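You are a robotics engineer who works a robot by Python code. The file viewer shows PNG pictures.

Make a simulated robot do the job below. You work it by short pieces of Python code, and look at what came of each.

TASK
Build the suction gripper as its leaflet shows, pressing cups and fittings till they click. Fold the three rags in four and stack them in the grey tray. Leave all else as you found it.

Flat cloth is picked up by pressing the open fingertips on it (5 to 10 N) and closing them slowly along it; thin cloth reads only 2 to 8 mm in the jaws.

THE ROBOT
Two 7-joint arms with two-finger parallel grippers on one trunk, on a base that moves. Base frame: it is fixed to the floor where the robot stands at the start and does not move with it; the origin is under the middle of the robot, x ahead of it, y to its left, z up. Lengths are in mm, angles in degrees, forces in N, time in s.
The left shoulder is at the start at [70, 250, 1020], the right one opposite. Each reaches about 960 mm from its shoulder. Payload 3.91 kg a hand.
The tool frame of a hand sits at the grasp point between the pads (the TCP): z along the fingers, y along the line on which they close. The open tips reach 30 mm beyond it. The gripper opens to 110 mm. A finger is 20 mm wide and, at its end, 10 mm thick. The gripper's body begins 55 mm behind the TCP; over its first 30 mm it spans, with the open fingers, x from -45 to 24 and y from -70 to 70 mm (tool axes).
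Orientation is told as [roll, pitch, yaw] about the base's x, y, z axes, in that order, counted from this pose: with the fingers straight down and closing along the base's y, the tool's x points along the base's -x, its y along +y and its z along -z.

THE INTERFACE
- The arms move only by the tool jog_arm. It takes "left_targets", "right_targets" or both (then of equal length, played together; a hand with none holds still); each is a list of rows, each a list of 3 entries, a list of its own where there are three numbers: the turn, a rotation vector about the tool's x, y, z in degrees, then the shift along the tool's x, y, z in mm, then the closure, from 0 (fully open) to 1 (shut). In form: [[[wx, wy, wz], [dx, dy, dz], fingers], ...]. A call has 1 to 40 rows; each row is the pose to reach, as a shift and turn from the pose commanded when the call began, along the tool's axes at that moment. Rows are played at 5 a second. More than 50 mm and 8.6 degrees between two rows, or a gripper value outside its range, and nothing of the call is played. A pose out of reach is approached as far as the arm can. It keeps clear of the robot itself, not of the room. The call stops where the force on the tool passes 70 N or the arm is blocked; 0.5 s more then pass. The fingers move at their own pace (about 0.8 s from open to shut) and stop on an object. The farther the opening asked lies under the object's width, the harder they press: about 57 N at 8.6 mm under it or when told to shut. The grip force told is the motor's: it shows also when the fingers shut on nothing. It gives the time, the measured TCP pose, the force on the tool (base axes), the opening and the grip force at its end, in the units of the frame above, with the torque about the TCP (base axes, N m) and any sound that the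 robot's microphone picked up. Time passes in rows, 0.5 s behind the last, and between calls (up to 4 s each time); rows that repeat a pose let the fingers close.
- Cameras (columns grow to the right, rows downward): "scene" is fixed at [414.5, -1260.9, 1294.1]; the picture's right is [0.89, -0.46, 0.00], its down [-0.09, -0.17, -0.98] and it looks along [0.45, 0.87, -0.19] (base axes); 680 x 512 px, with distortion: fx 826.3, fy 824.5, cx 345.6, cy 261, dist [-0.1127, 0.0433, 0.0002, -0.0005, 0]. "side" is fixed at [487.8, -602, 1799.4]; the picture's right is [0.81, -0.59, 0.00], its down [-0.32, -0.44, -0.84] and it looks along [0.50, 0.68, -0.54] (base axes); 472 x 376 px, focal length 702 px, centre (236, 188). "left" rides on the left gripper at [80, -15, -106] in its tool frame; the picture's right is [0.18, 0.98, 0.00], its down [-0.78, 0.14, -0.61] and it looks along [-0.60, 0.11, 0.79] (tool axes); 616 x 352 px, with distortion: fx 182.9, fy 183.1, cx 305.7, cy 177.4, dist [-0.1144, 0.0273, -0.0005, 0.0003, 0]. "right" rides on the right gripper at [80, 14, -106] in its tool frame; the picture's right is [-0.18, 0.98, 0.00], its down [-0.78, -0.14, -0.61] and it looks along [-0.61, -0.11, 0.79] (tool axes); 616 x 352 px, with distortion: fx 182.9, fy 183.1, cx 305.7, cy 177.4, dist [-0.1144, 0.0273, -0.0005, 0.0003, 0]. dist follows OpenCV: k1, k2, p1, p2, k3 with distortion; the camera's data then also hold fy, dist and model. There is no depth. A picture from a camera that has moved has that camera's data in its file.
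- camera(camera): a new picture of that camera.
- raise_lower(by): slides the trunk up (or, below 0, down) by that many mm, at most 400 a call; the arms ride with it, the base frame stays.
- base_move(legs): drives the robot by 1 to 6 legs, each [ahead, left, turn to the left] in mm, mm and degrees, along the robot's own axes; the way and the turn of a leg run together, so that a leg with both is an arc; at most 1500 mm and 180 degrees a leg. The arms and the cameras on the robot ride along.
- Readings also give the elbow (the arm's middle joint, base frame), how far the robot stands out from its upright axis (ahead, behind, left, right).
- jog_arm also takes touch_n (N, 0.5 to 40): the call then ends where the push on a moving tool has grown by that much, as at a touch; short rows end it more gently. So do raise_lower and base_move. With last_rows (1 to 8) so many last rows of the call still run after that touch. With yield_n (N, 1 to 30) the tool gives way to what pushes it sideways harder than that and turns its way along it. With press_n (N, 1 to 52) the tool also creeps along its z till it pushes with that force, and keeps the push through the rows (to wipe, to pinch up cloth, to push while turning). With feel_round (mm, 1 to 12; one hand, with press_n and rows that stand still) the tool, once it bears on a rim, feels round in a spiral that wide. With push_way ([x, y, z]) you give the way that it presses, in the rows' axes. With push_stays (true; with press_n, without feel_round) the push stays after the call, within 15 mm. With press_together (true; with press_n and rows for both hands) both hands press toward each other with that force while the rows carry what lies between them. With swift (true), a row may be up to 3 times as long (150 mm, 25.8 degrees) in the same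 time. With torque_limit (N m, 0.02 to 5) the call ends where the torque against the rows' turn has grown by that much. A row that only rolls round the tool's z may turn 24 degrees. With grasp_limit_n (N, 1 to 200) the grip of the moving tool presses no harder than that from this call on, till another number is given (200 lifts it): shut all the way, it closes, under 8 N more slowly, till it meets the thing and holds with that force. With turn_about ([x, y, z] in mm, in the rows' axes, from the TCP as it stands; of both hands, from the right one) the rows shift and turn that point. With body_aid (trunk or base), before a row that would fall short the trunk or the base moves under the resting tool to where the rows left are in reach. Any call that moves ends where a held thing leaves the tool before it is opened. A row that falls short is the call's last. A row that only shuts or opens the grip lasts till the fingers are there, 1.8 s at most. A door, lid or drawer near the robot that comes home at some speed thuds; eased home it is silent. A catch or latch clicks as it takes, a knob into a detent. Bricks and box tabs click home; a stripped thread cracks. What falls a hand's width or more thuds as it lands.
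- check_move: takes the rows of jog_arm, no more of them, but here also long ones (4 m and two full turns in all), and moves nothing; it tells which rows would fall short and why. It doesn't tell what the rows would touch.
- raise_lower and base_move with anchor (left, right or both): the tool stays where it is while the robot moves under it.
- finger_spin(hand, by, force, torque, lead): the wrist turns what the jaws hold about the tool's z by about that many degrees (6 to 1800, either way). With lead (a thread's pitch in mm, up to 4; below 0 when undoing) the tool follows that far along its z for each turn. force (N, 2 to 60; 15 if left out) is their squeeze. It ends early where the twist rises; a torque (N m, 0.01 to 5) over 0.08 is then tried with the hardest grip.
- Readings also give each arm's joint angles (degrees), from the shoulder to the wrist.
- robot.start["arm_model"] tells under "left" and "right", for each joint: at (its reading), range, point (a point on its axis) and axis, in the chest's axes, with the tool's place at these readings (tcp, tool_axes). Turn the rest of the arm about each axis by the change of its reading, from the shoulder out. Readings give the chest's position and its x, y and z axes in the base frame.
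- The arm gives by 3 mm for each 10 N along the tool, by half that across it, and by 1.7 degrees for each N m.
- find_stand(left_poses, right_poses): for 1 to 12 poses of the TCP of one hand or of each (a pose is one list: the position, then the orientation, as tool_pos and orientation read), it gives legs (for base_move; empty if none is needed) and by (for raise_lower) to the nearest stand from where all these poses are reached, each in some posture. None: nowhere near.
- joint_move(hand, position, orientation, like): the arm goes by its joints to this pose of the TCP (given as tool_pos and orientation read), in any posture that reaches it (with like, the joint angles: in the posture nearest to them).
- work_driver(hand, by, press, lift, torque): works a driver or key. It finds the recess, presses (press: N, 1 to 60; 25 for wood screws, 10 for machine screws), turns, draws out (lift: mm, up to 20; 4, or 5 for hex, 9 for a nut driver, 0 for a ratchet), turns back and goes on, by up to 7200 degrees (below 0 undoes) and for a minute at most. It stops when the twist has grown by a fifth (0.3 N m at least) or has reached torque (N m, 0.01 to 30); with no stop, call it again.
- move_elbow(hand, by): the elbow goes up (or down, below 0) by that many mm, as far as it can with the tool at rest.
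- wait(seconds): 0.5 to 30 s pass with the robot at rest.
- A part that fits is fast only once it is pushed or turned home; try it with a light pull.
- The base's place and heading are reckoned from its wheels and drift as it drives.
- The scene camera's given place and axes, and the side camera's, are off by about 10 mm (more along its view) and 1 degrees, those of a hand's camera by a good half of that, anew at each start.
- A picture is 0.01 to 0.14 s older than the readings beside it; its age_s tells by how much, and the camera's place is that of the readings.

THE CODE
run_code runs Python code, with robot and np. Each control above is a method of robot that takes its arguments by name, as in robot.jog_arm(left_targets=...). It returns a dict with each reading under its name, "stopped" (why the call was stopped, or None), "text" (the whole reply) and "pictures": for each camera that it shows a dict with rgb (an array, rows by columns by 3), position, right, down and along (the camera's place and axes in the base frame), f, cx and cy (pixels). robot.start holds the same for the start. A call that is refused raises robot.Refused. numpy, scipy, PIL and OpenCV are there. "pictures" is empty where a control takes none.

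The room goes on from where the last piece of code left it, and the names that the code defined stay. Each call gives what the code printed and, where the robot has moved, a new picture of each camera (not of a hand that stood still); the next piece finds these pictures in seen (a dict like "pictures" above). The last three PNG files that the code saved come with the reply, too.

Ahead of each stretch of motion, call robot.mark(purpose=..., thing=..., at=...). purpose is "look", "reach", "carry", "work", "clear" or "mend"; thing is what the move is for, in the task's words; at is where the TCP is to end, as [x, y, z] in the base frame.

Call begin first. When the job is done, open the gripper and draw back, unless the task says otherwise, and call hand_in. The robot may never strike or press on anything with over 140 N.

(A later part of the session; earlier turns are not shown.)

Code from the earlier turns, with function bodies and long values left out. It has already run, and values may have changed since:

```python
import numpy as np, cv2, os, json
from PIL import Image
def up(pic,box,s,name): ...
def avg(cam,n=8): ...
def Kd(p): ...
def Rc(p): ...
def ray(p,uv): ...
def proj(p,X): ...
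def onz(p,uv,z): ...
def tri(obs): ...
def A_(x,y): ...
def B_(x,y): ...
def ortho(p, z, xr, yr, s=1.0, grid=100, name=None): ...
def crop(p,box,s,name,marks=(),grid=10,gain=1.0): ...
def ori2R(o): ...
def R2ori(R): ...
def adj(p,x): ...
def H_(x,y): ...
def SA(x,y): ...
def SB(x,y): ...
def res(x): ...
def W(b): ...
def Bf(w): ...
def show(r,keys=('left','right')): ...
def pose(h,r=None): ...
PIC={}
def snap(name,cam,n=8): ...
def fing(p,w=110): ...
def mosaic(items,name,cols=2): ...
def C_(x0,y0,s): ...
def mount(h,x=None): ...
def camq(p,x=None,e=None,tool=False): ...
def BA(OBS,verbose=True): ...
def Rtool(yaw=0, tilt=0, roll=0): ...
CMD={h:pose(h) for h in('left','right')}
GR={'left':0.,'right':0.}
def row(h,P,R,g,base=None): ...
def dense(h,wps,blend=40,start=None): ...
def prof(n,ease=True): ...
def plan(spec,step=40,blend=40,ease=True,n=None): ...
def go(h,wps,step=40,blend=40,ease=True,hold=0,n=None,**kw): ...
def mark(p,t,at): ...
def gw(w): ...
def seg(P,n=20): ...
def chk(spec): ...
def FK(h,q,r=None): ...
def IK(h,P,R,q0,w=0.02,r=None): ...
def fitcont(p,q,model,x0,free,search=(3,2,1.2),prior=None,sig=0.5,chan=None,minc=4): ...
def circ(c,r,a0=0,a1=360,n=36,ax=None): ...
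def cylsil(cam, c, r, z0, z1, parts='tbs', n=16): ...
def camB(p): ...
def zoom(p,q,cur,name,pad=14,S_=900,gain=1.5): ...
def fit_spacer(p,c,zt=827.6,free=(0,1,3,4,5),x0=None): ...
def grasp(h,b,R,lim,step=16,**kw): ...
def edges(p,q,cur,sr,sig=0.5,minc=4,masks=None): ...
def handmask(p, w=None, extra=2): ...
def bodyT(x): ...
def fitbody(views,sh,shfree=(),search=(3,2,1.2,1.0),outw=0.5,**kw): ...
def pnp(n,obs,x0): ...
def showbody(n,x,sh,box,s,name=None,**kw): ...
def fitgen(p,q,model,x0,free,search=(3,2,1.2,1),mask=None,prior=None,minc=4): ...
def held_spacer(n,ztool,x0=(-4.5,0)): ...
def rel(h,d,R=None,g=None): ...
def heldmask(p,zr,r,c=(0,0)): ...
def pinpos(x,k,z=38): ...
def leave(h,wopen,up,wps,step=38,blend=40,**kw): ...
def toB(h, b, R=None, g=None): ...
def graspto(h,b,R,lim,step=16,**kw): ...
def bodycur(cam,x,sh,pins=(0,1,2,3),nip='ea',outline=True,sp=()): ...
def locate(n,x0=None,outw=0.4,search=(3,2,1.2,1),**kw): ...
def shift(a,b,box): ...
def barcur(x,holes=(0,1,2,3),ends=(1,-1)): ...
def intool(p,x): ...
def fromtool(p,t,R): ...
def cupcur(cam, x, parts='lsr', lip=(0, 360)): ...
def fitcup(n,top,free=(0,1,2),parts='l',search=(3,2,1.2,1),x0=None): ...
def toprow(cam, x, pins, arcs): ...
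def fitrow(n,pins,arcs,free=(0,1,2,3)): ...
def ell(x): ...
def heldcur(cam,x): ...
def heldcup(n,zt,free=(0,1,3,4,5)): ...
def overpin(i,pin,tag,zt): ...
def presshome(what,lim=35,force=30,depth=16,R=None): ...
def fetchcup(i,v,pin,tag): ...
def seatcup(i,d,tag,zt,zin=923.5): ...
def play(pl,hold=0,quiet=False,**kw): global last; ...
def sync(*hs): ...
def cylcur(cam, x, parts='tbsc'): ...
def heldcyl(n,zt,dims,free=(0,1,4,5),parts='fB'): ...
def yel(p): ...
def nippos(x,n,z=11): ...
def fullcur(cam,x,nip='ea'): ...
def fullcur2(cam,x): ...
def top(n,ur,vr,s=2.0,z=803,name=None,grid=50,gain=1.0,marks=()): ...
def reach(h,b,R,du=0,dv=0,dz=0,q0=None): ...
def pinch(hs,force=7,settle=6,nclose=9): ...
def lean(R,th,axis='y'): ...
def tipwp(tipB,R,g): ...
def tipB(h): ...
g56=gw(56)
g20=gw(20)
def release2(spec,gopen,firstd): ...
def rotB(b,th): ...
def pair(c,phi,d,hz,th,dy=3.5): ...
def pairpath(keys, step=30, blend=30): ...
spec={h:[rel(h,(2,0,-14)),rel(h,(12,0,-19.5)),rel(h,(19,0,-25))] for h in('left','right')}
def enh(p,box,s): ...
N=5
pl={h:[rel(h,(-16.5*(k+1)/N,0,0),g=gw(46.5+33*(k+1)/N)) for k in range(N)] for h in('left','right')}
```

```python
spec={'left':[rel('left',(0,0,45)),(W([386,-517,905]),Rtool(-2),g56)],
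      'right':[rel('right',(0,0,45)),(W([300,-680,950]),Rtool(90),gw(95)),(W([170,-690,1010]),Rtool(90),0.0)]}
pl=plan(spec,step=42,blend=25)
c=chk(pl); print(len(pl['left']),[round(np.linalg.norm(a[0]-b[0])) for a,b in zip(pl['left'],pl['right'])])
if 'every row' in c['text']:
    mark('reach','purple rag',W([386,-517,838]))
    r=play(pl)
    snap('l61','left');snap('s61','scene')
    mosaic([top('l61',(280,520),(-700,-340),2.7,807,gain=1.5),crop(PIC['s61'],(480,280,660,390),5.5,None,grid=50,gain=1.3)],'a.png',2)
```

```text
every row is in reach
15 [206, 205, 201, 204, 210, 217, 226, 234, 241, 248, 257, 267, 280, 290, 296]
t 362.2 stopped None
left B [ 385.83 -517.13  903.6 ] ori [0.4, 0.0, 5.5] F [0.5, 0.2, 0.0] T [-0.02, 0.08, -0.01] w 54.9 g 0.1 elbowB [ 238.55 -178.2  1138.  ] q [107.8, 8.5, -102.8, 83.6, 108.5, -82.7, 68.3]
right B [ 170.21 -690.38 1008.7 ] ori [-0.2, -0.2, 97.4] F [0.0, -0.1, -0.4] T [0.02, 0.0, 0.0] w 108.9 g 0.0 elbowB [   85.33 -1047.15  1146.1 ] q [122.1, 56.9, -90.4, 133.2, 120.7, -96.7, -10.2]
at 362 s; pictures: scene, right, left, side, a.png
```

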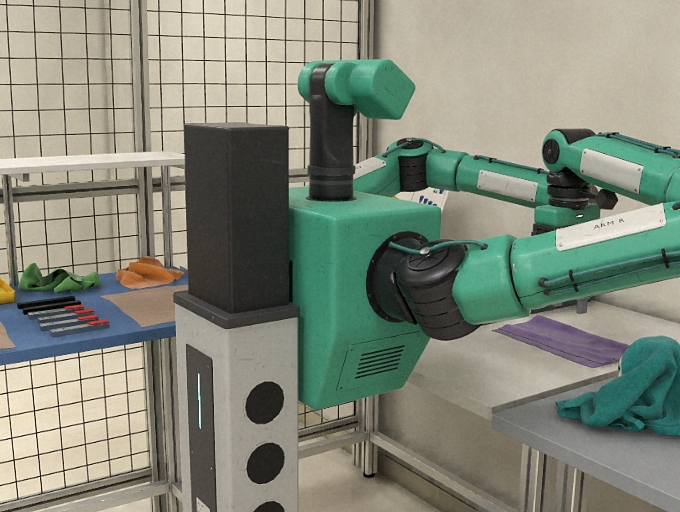

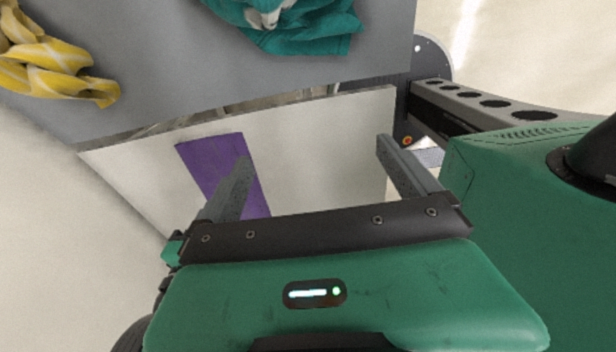

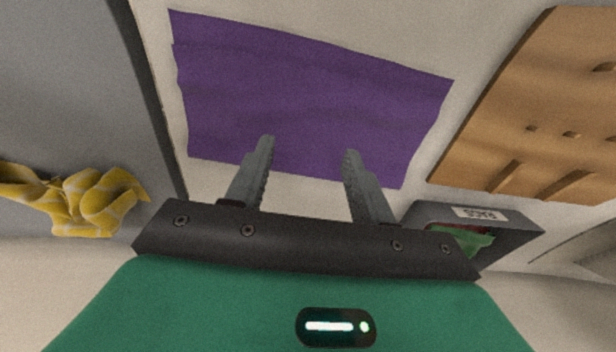

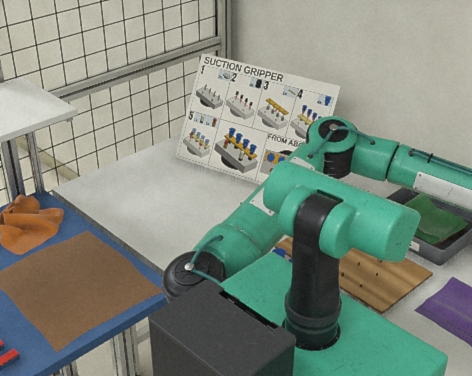

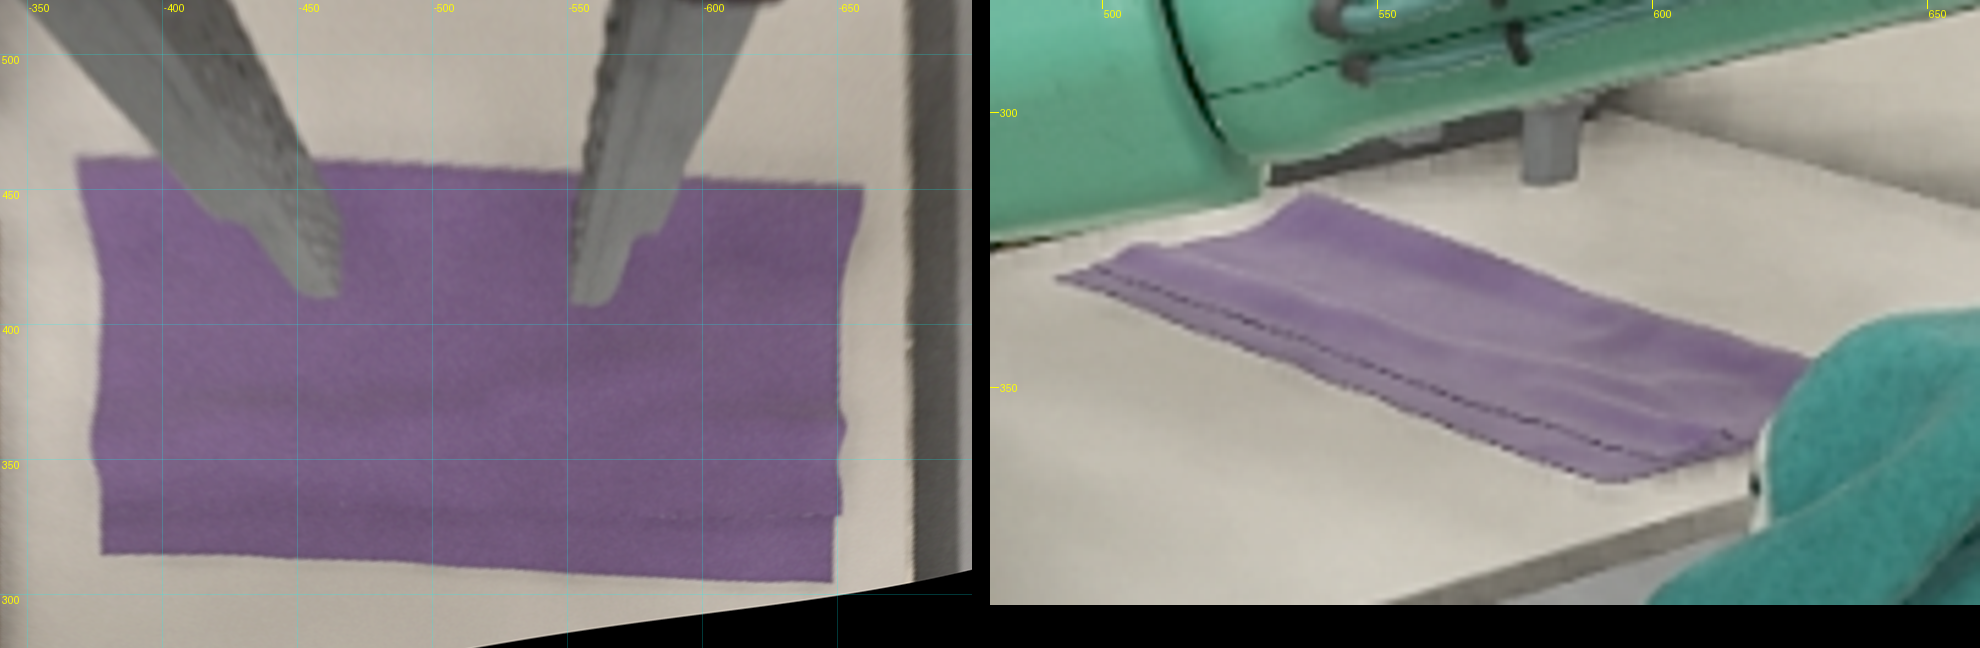

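```python
r=go('left',[toB('left',[385,-513.5,843])],step=25)
P_=CMD['left']
rows=[(*P_,GR['left'])]*5+[(*P_,gw(w)) for w in(48,41,34,27,20,13)]+[(*P_,1.0)]*2
r=play({'left':rows},press_n=8)
snap('l62','left',4);snap('s62','scene',4)
mosaic([crop(PIC['l62'],(130,0,490,230),2.6,None,grid=50,gain=1.5),crop(PIC['s62'],(480,280,660,390),5.5,None,grid=50,gain=1.3)],'b.png',2)
```

```text
t 363.4 stopped None
left B [ 384.62 -513.15  842.4 ] ori [0.4, 0.0, 5.5] F [0.5, -0.1, 0.0] T [0.02, 0.07, 0.0] w 54.9 g 0.0 elbowB [ 245.54 -176.26 1109.  ] q [103.6, 8.7, -106.0, 85.2, 104.6, -77.9, 69.5]
t 366.5 stopped None
left B [ 384.96 -513.6   837.2 ] ori [0.2, -0.1, 5.3] F [-0.4, 0.8, 8.8] T [0.01, 0.03, -0.01] w 3.4 g 22.6 elbowB [ 246.86 -176.23 1104.1 ] q [102.9, 8.6, -105.9, 85.1, 103.9, -77.6, 69.4]
at 367 s; pictures: scene, left, side, b.png
```

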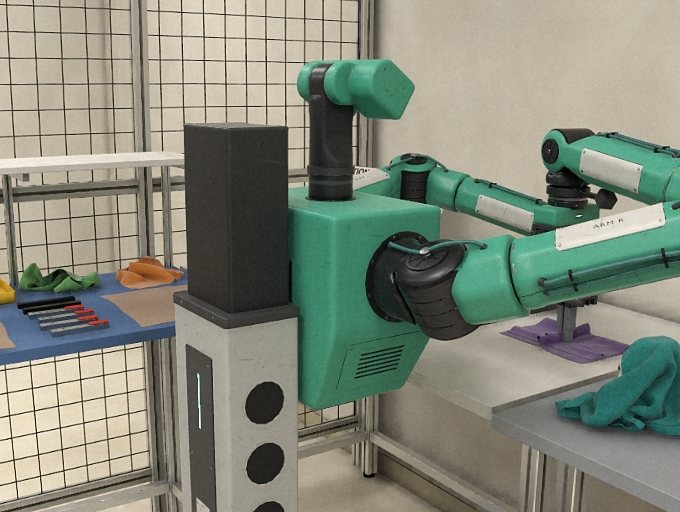

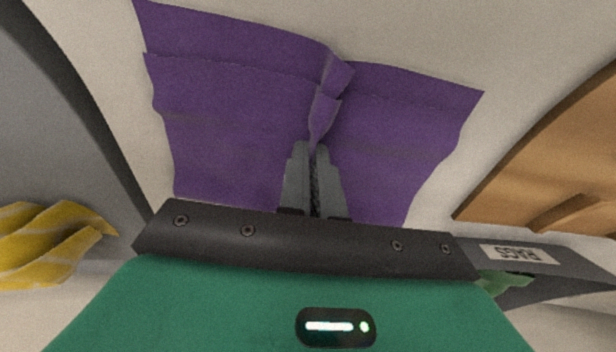

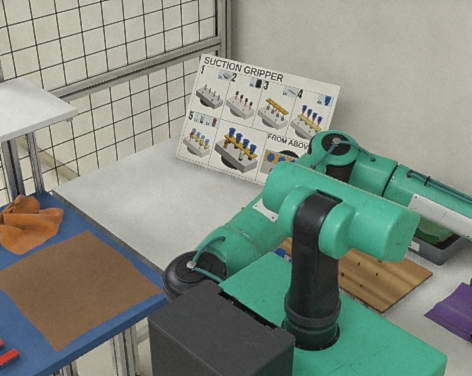

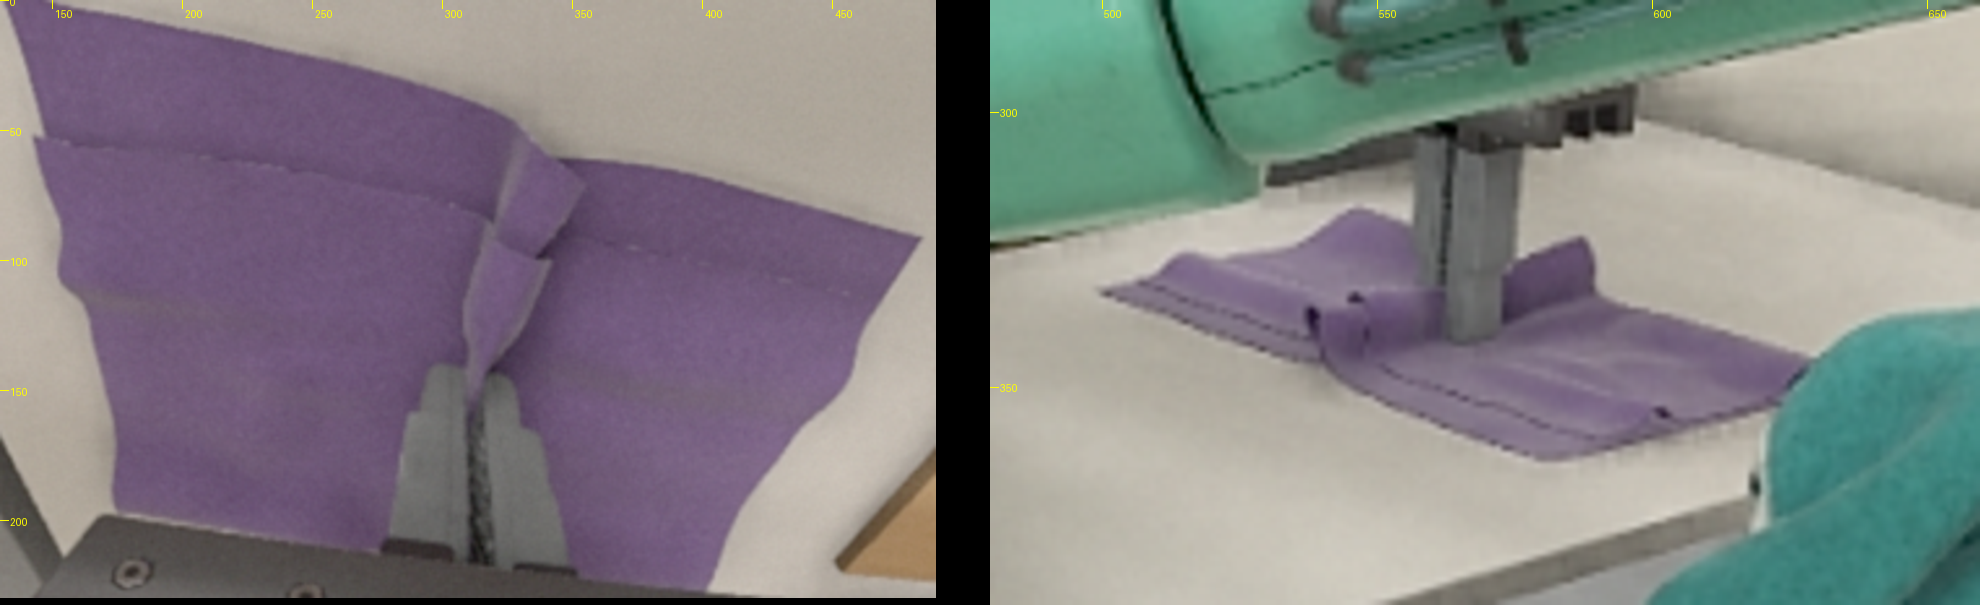

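```python
q=camB(PIC['l62'])
print(onz(q,np.array([(133,0),(143,52),(483,91),(464,116)],float),808))
snap('r62','right',8)
mosaic([top('l62',(280,480),(-680,-360),3,808,gain=1.6),top('s62',(280,480),(-680,-360),3,801,gain=1.4)],'c.png',2)
crop(PIC['r62'],(160,120,300,230),7,'d.png',grid=20,gain=1.6)
```

```text
[[ 306.35 -620.79  808.  ]
 [ 329.27 -624.97  808.  ]
 [ 315.98 -402.69  808.  ]
 [ 334.41 -404.91  808.  ]]
at 367 s; pictures: c.png, d.png
```

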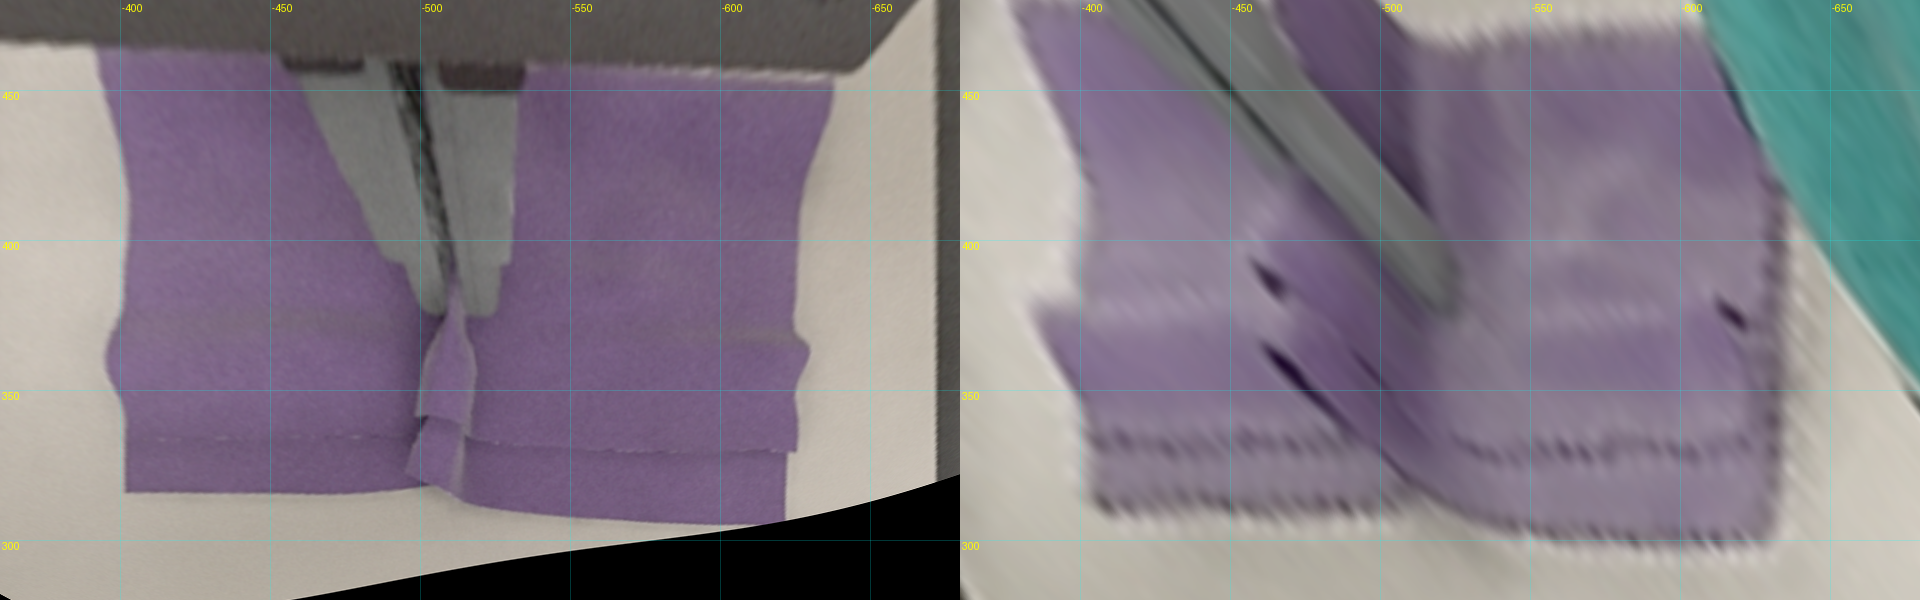

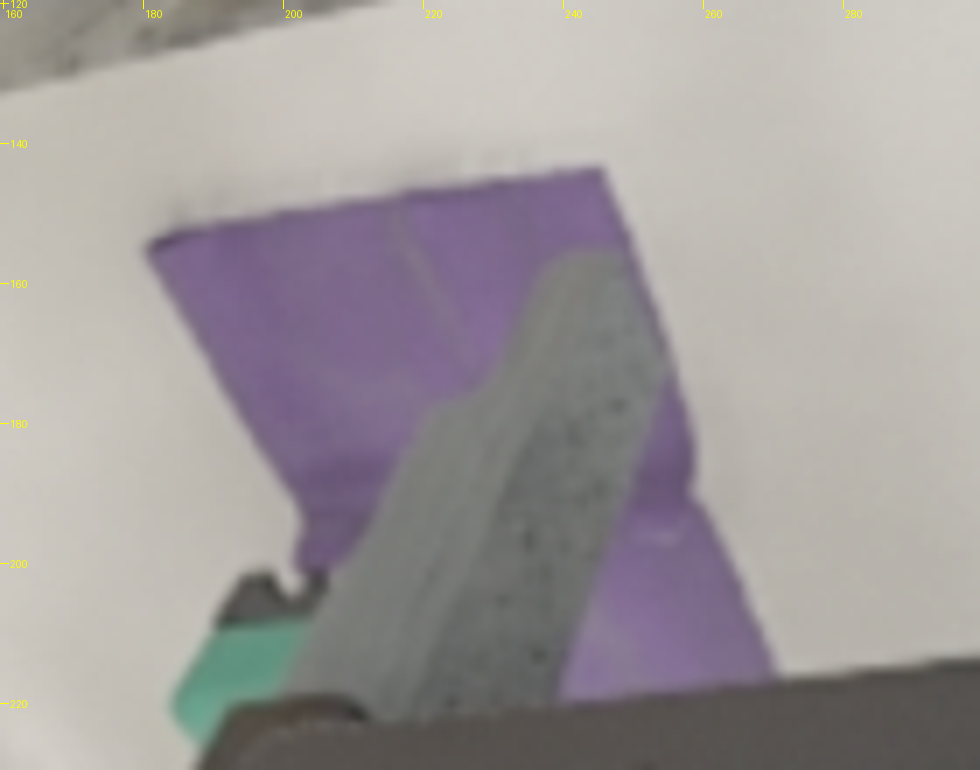

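```python
print(tri([(camB(PIC['d46']),np.array([421.5,192.5])),(camB(PIC['l46']),np.array([317,184.]))]))
R0=Rtool(0)
spec={'left':[rel('left',(0,0,140)),tipwp((470,-300,985),R0,1.0),tipwp((578,-140,995),lean(R0,-6,'y'),1.0)]}
pl=plan(spec,step=30,blend=[40,80]); print(len(pl['left']))
c=chk(pl)
if 'every row' in c['text']:
    mark('carry','purple rag',W([580,-283,862]))
    r=play(pl)
    snap('l63','left',3);snap('d63','side',3);snap('s63','scene',3)
    mosaic([crop(PIC['l63'],(170,20,400,220),4,None,grid=50,gain=1.5),crop(PIC['d63'],(352,100,472,270),5,None,grid=50,gain=1.3)],'a.png',2)
```

```text
(array([ 649.66, -166.44,  841.18]), [array([ 0.8, -0.7]), array([ 0.9, -1.6])])
21
every row is in reach
t 371.6 stopped None
left B [ 574.61 -139.01 1021.8 ] ori [0.1, -6.0, 7.3] F [-0.2, 0.3, -0.2] T [-0.02, -0.01, -0.01] w 3.4 g 23.5 elbowB [ 196.92  -52.09 1141.  ] q [109.8, 27.4, -101.3, 46.6, 102.2, -94.7, 16.8]
at 372 s; pictures: scene, left, side, a.png
```

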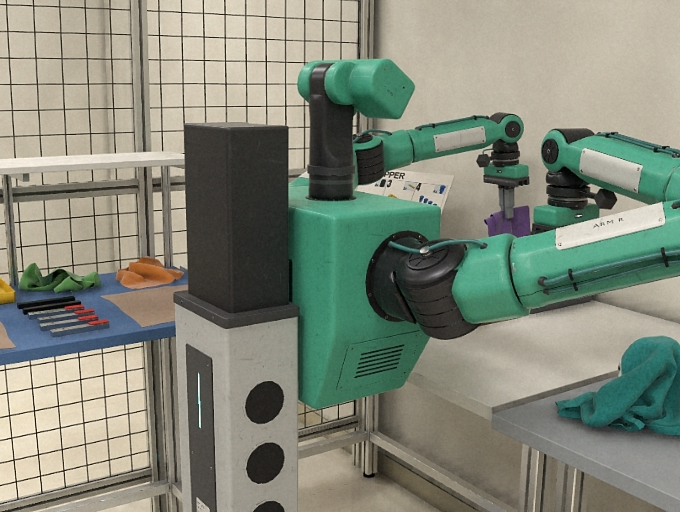

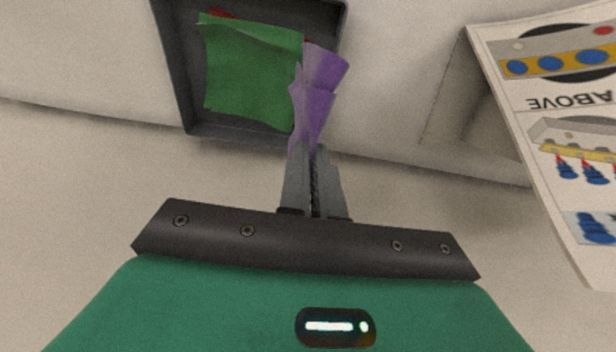

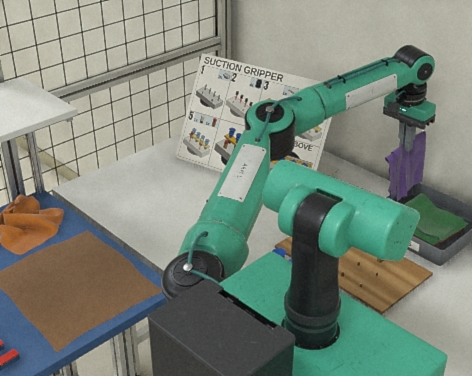

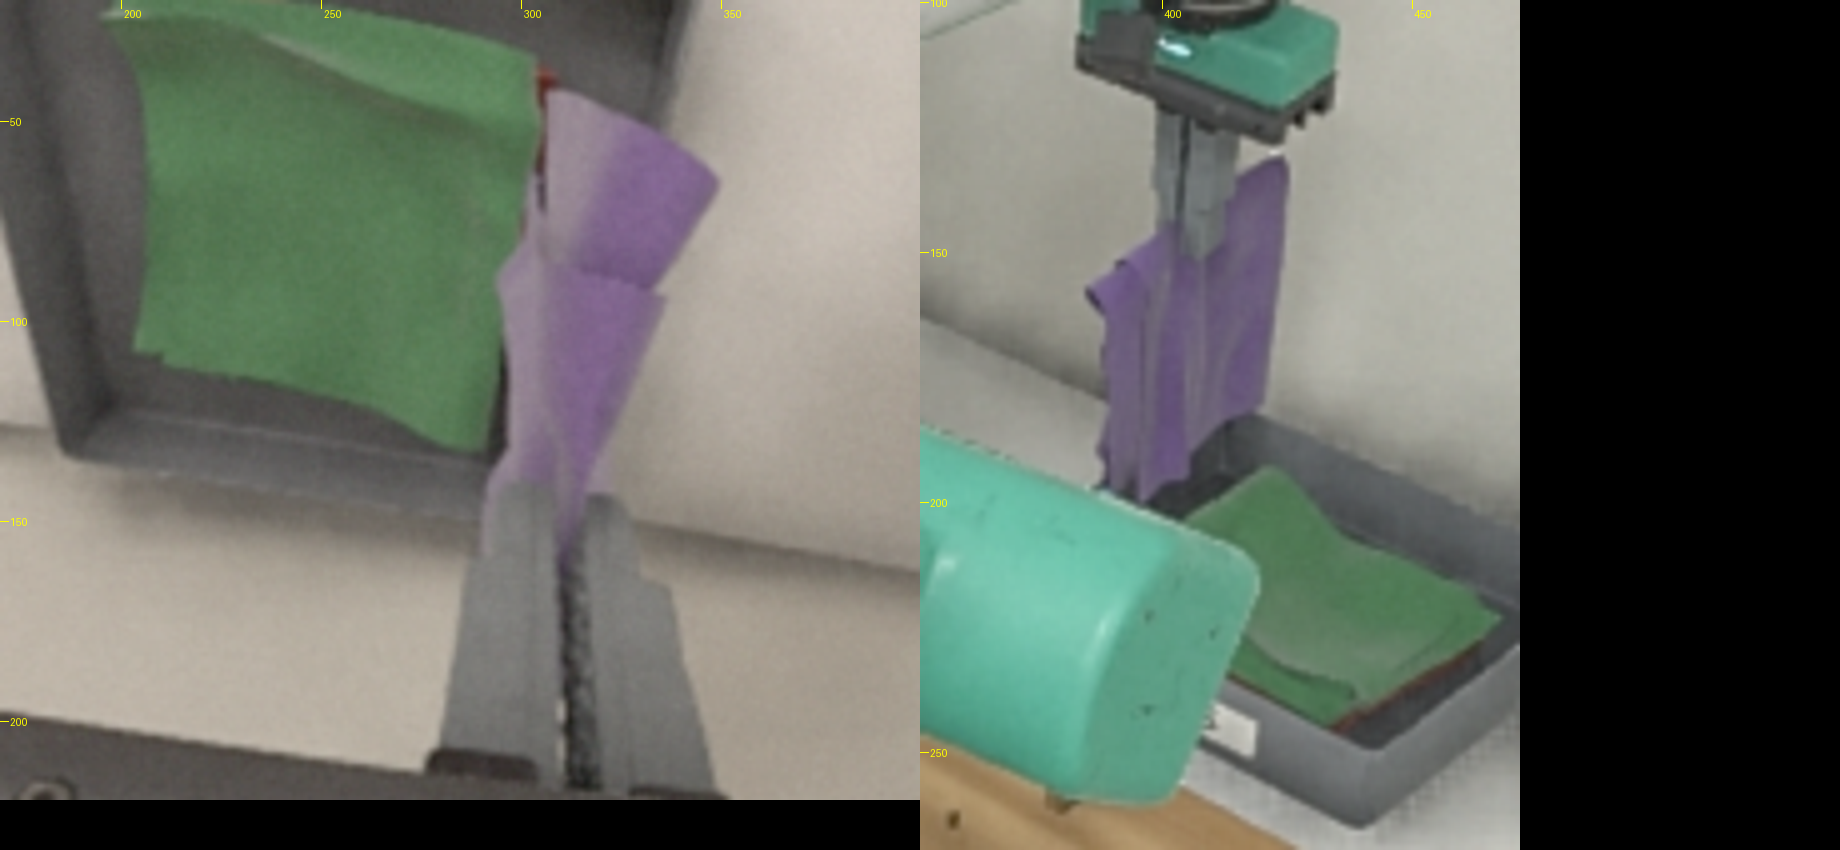

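```python
R0=Rtool(0)
spec={'left':[tipwp((582,-150,958),lean(R0,2,'x'),1.0),tipwp((583,-215,900),lean(R0,16,'x'),1.0),tipwp((583,-271,839),lean(R0,30,'x'),1.0)]}
pl=plan(spec,step=20,blend=15); print(len(pl['left']))
c=chk(pl)
if 'every row' in c['text']:
    mark('carry','purple rag',spec['left'][-1][0])
    r=play(pl)
    snap('l64','left',6);snap('d64','side',6)
    mosaic([crop(PIC['l64'],(230,10,490,240),3.6,None,grid=50,gain=1.6),top('l64',(460,700),(-360,-100),3.5,835,gain=1.6)],'b.png',2)
    crop(PIC['d64'],(382,160,472,270),8,'c.png',grid=50,gain=1.3)
```

```text
13
every row is in reach
t 376.6 stopped None
left B [ 582.55 -286.77  862.  ] ori [30.1, 0.1, 7.0] F [0.2, 0.1, -0.1] T [-0.03, 0.02, 0.01] w 3.4 g 22.7 elbowB [ 254.42 -206.52 1078.  ] q [99.6, 4.0, -116.0, 41.2, 89.9, -96.8, 31.4]
at 377 s; pictures: scene, left, side, b.png, c.png
```

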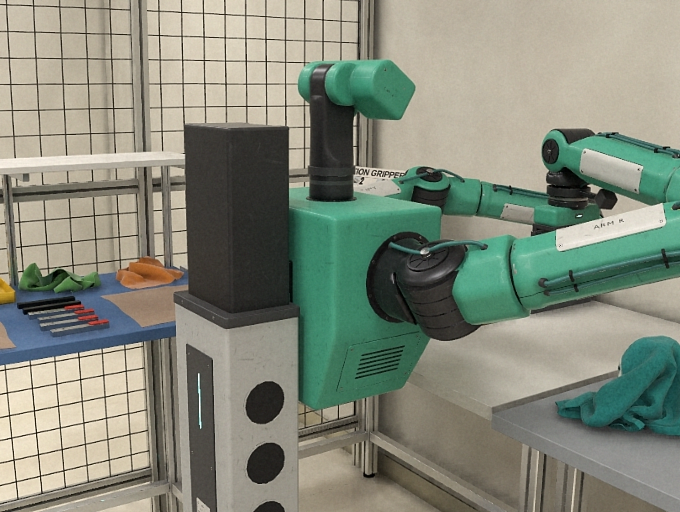

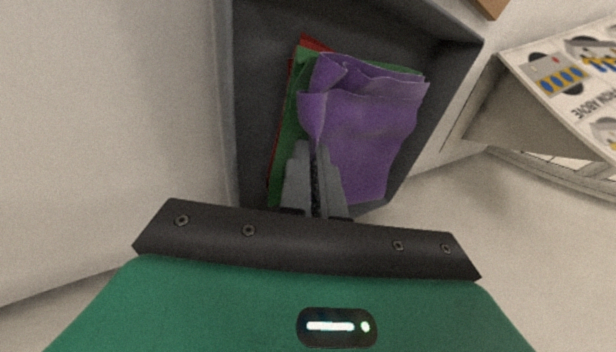

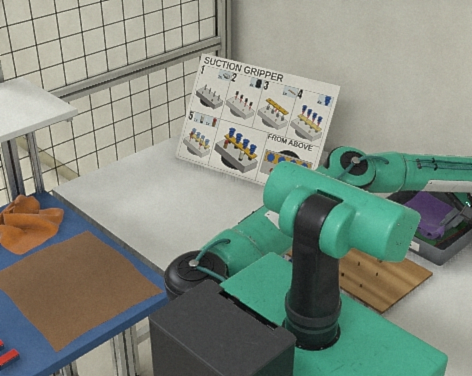

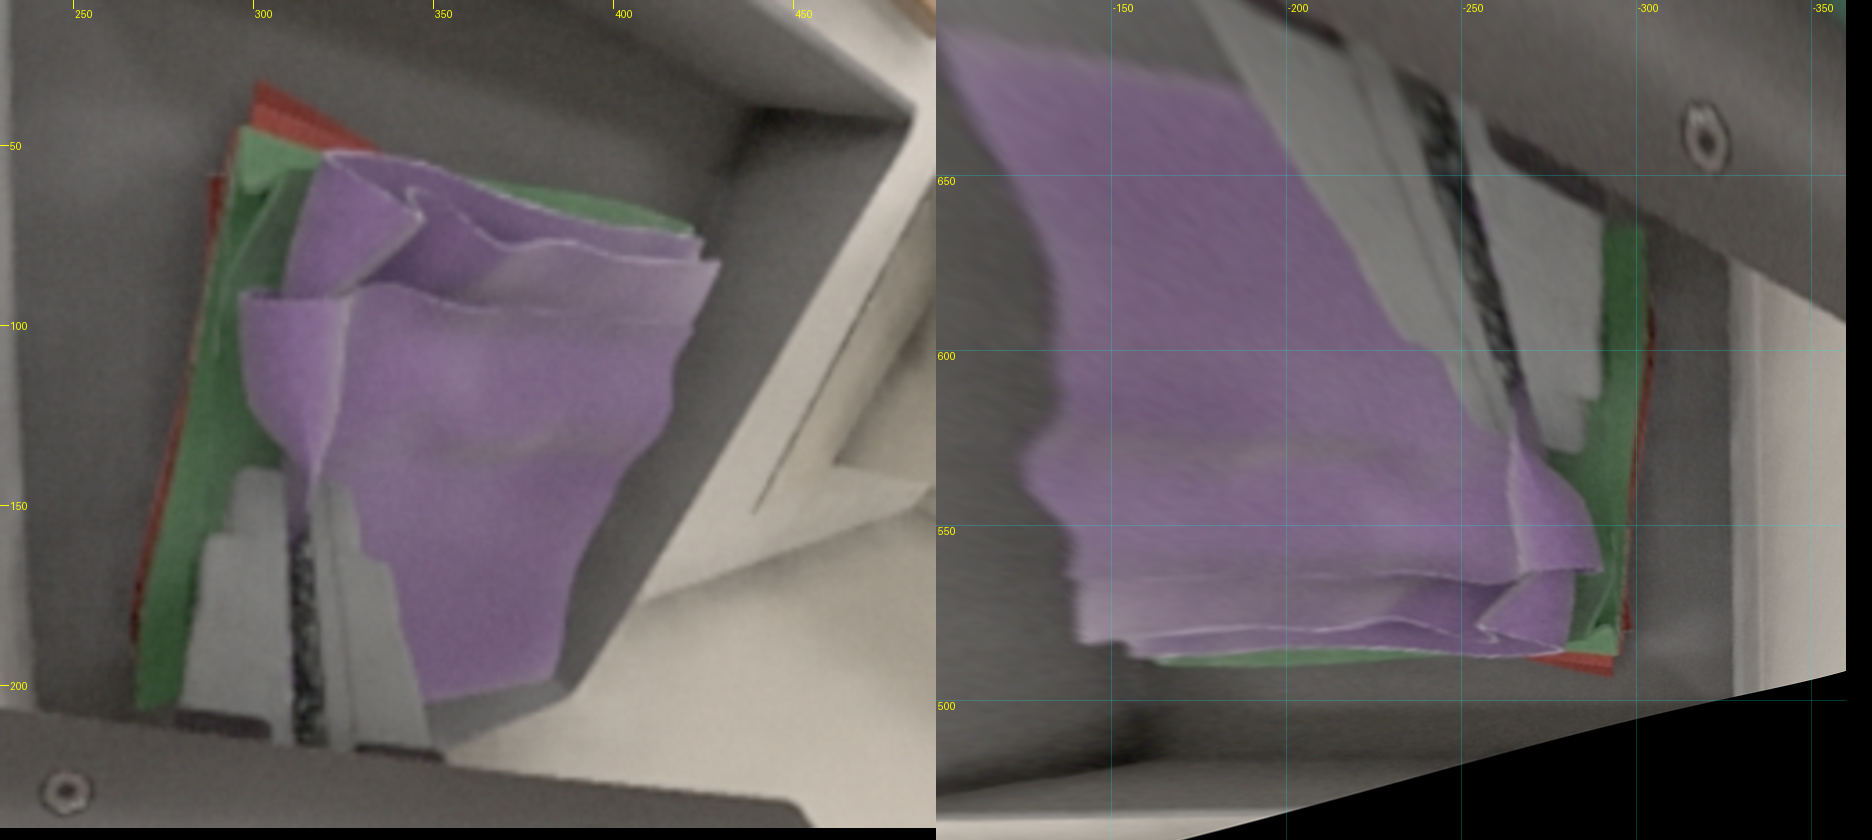

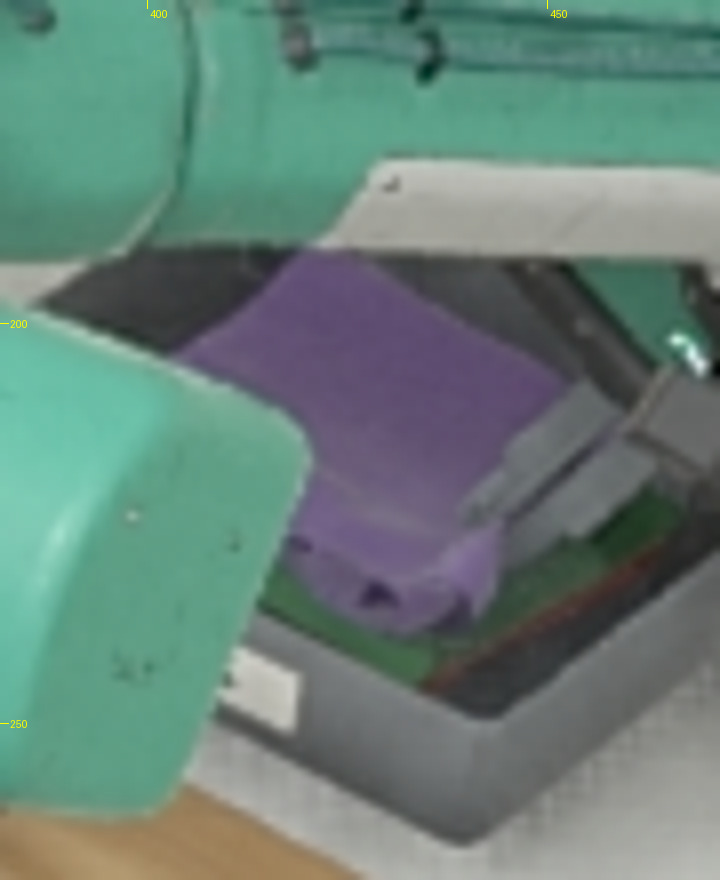

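```python
nudge=rel('left',(0,-8,-1),g=1.0); first=rel('left',(0,-9,1),g=g20)
wl=[rel('left',(0,-23,13),g=g20),rel('left',(0,-37,70),g=g20),(W([545,-290,985]),lean(Rtool(0),10,'x'),gw(90))]
sv=dict(CMD); CMD['left']=first[:2]; GR['left']=g20
p1=plan({'left':wl[:2]},n=4,ease=False,blend=10)['left']
CMD['left']=p1[-1][:2]
p2=plan({'left':wl[2:]},step=36)['left']; CMD.update(sv); GR['left']=1.0
pl={'left':[nudge,first,first]+p1+p2}
c=chk(pl)
if 'every row' in c['text']:
    mark('clear','purple rag',wl[-1][0])
    r=play(pl)
    snap('l65','left',8);snap('d65','side',8);snap('s65','scene',8)
    mosaic([crop(PIC['l65'],(260,10,470,200),4.5,None,grid=50,gain=1.6),top('l65',(460,700),(-360,-100),3.5,842,gain=1.6)],'d.png',2)
    crop(PIC['d65'],(382,160,472,270),8,'e.png',grid=50,gain=1.3)
```

```text
every row is in reach
t 379.4 stopped None
left B [ 545.15 -290.82  982.3 ] ori [10.2, 0.2, 7.0] F [-0.1, 0.2, 0.0] T [-0.02, 0.0, 0.01] w 89.9 g 0.1 elbowB [ 226.47 -129.4  1145.  ] q [109.2, 15.5, -105.2, 53.9, 102.1, -98.9, 33.5]
at 379 s; pictures: scene, left, side, d.png, e.png
```

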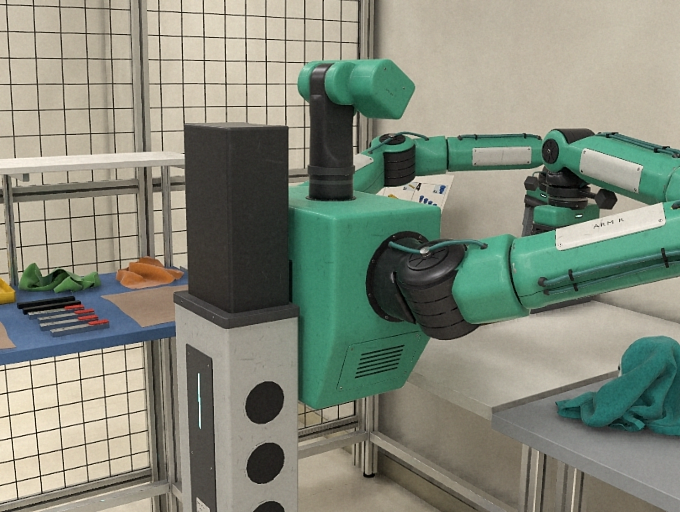

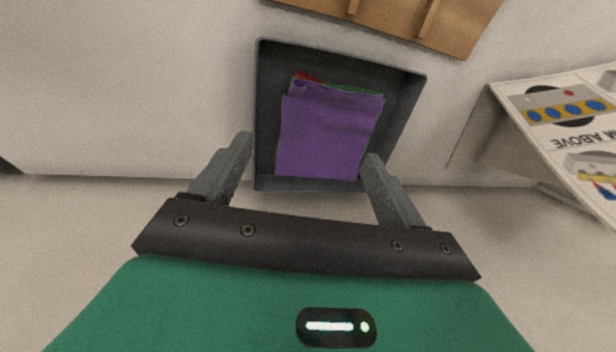

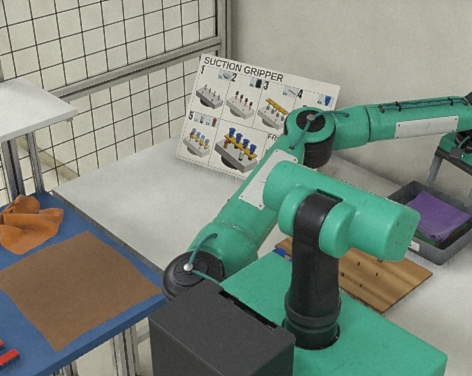

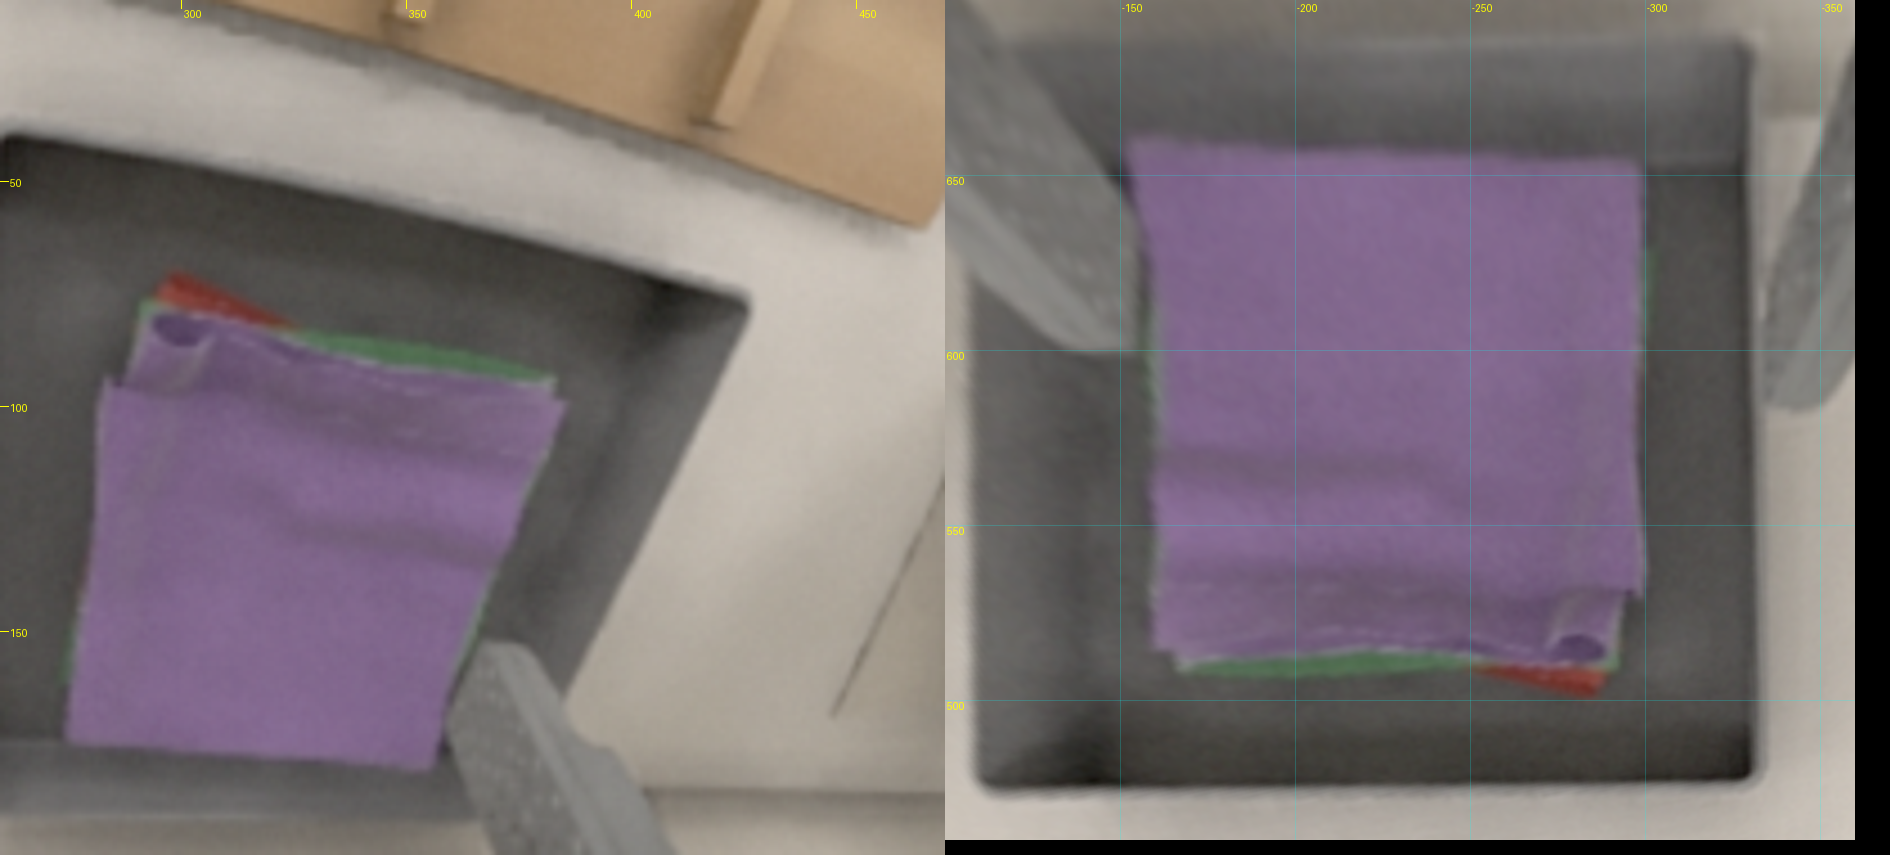

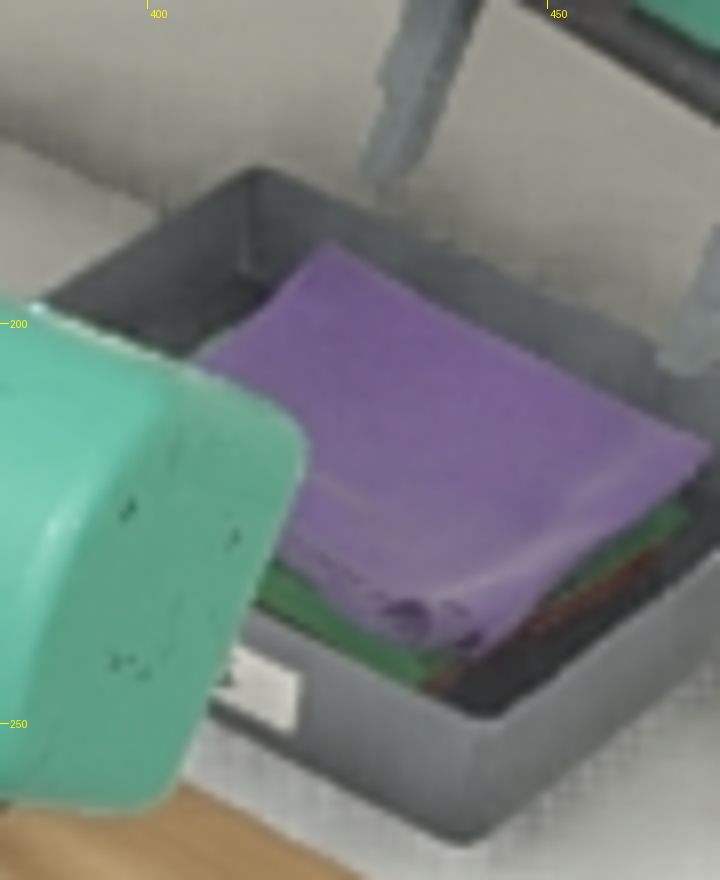

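```python
wl=[(W([180,-225,1070]),Rtool(0),0.0)]
c=chk({'left':wl})
if 'every row' in c['text']:
    mark('clear','grey tray',wl[0][0])
    r=go('left',wl,step=42)
    snap('l66','left',10);snap('d66','side',8);snap('s66','scene',8)
    crop(PIC['l66'],(170,0,450,200),5,'a.png',grid=50,gain=1.4)
    mosaic([crop(PIC['d66'],(170,50,345,185),6,None,grid=0,gain=1.0)],'b.png',1)
    mosaic([Image.fromarray(PIC['sc0']['rgb']),Image.fromarray(PIC['s66']['rgb']),Image.fromarray(PIC['sd0']['rgb']).resize((642,512)),Image.fromarray(PIC['d66']['rgb']).resize((642,512))],'c.png',2)
```

```text
every row is in reach
t 382.0 stopped None
left B [ 178.73 -224.87 1067.4 ] ori [0.2, -0.1, 7.2] F [0.2, -0.3, -0.6] T [0.04, 0.02, 0.01] w 108.9 g 0.0 elbowB [  26.94  101.52 1170.1 ] q [130.1, 57.4, -93.8, 124.5, 124.9, -102.2, 68.2]
at 382 s; pictures: scene, left, side, a.png, b.png, c.png
```

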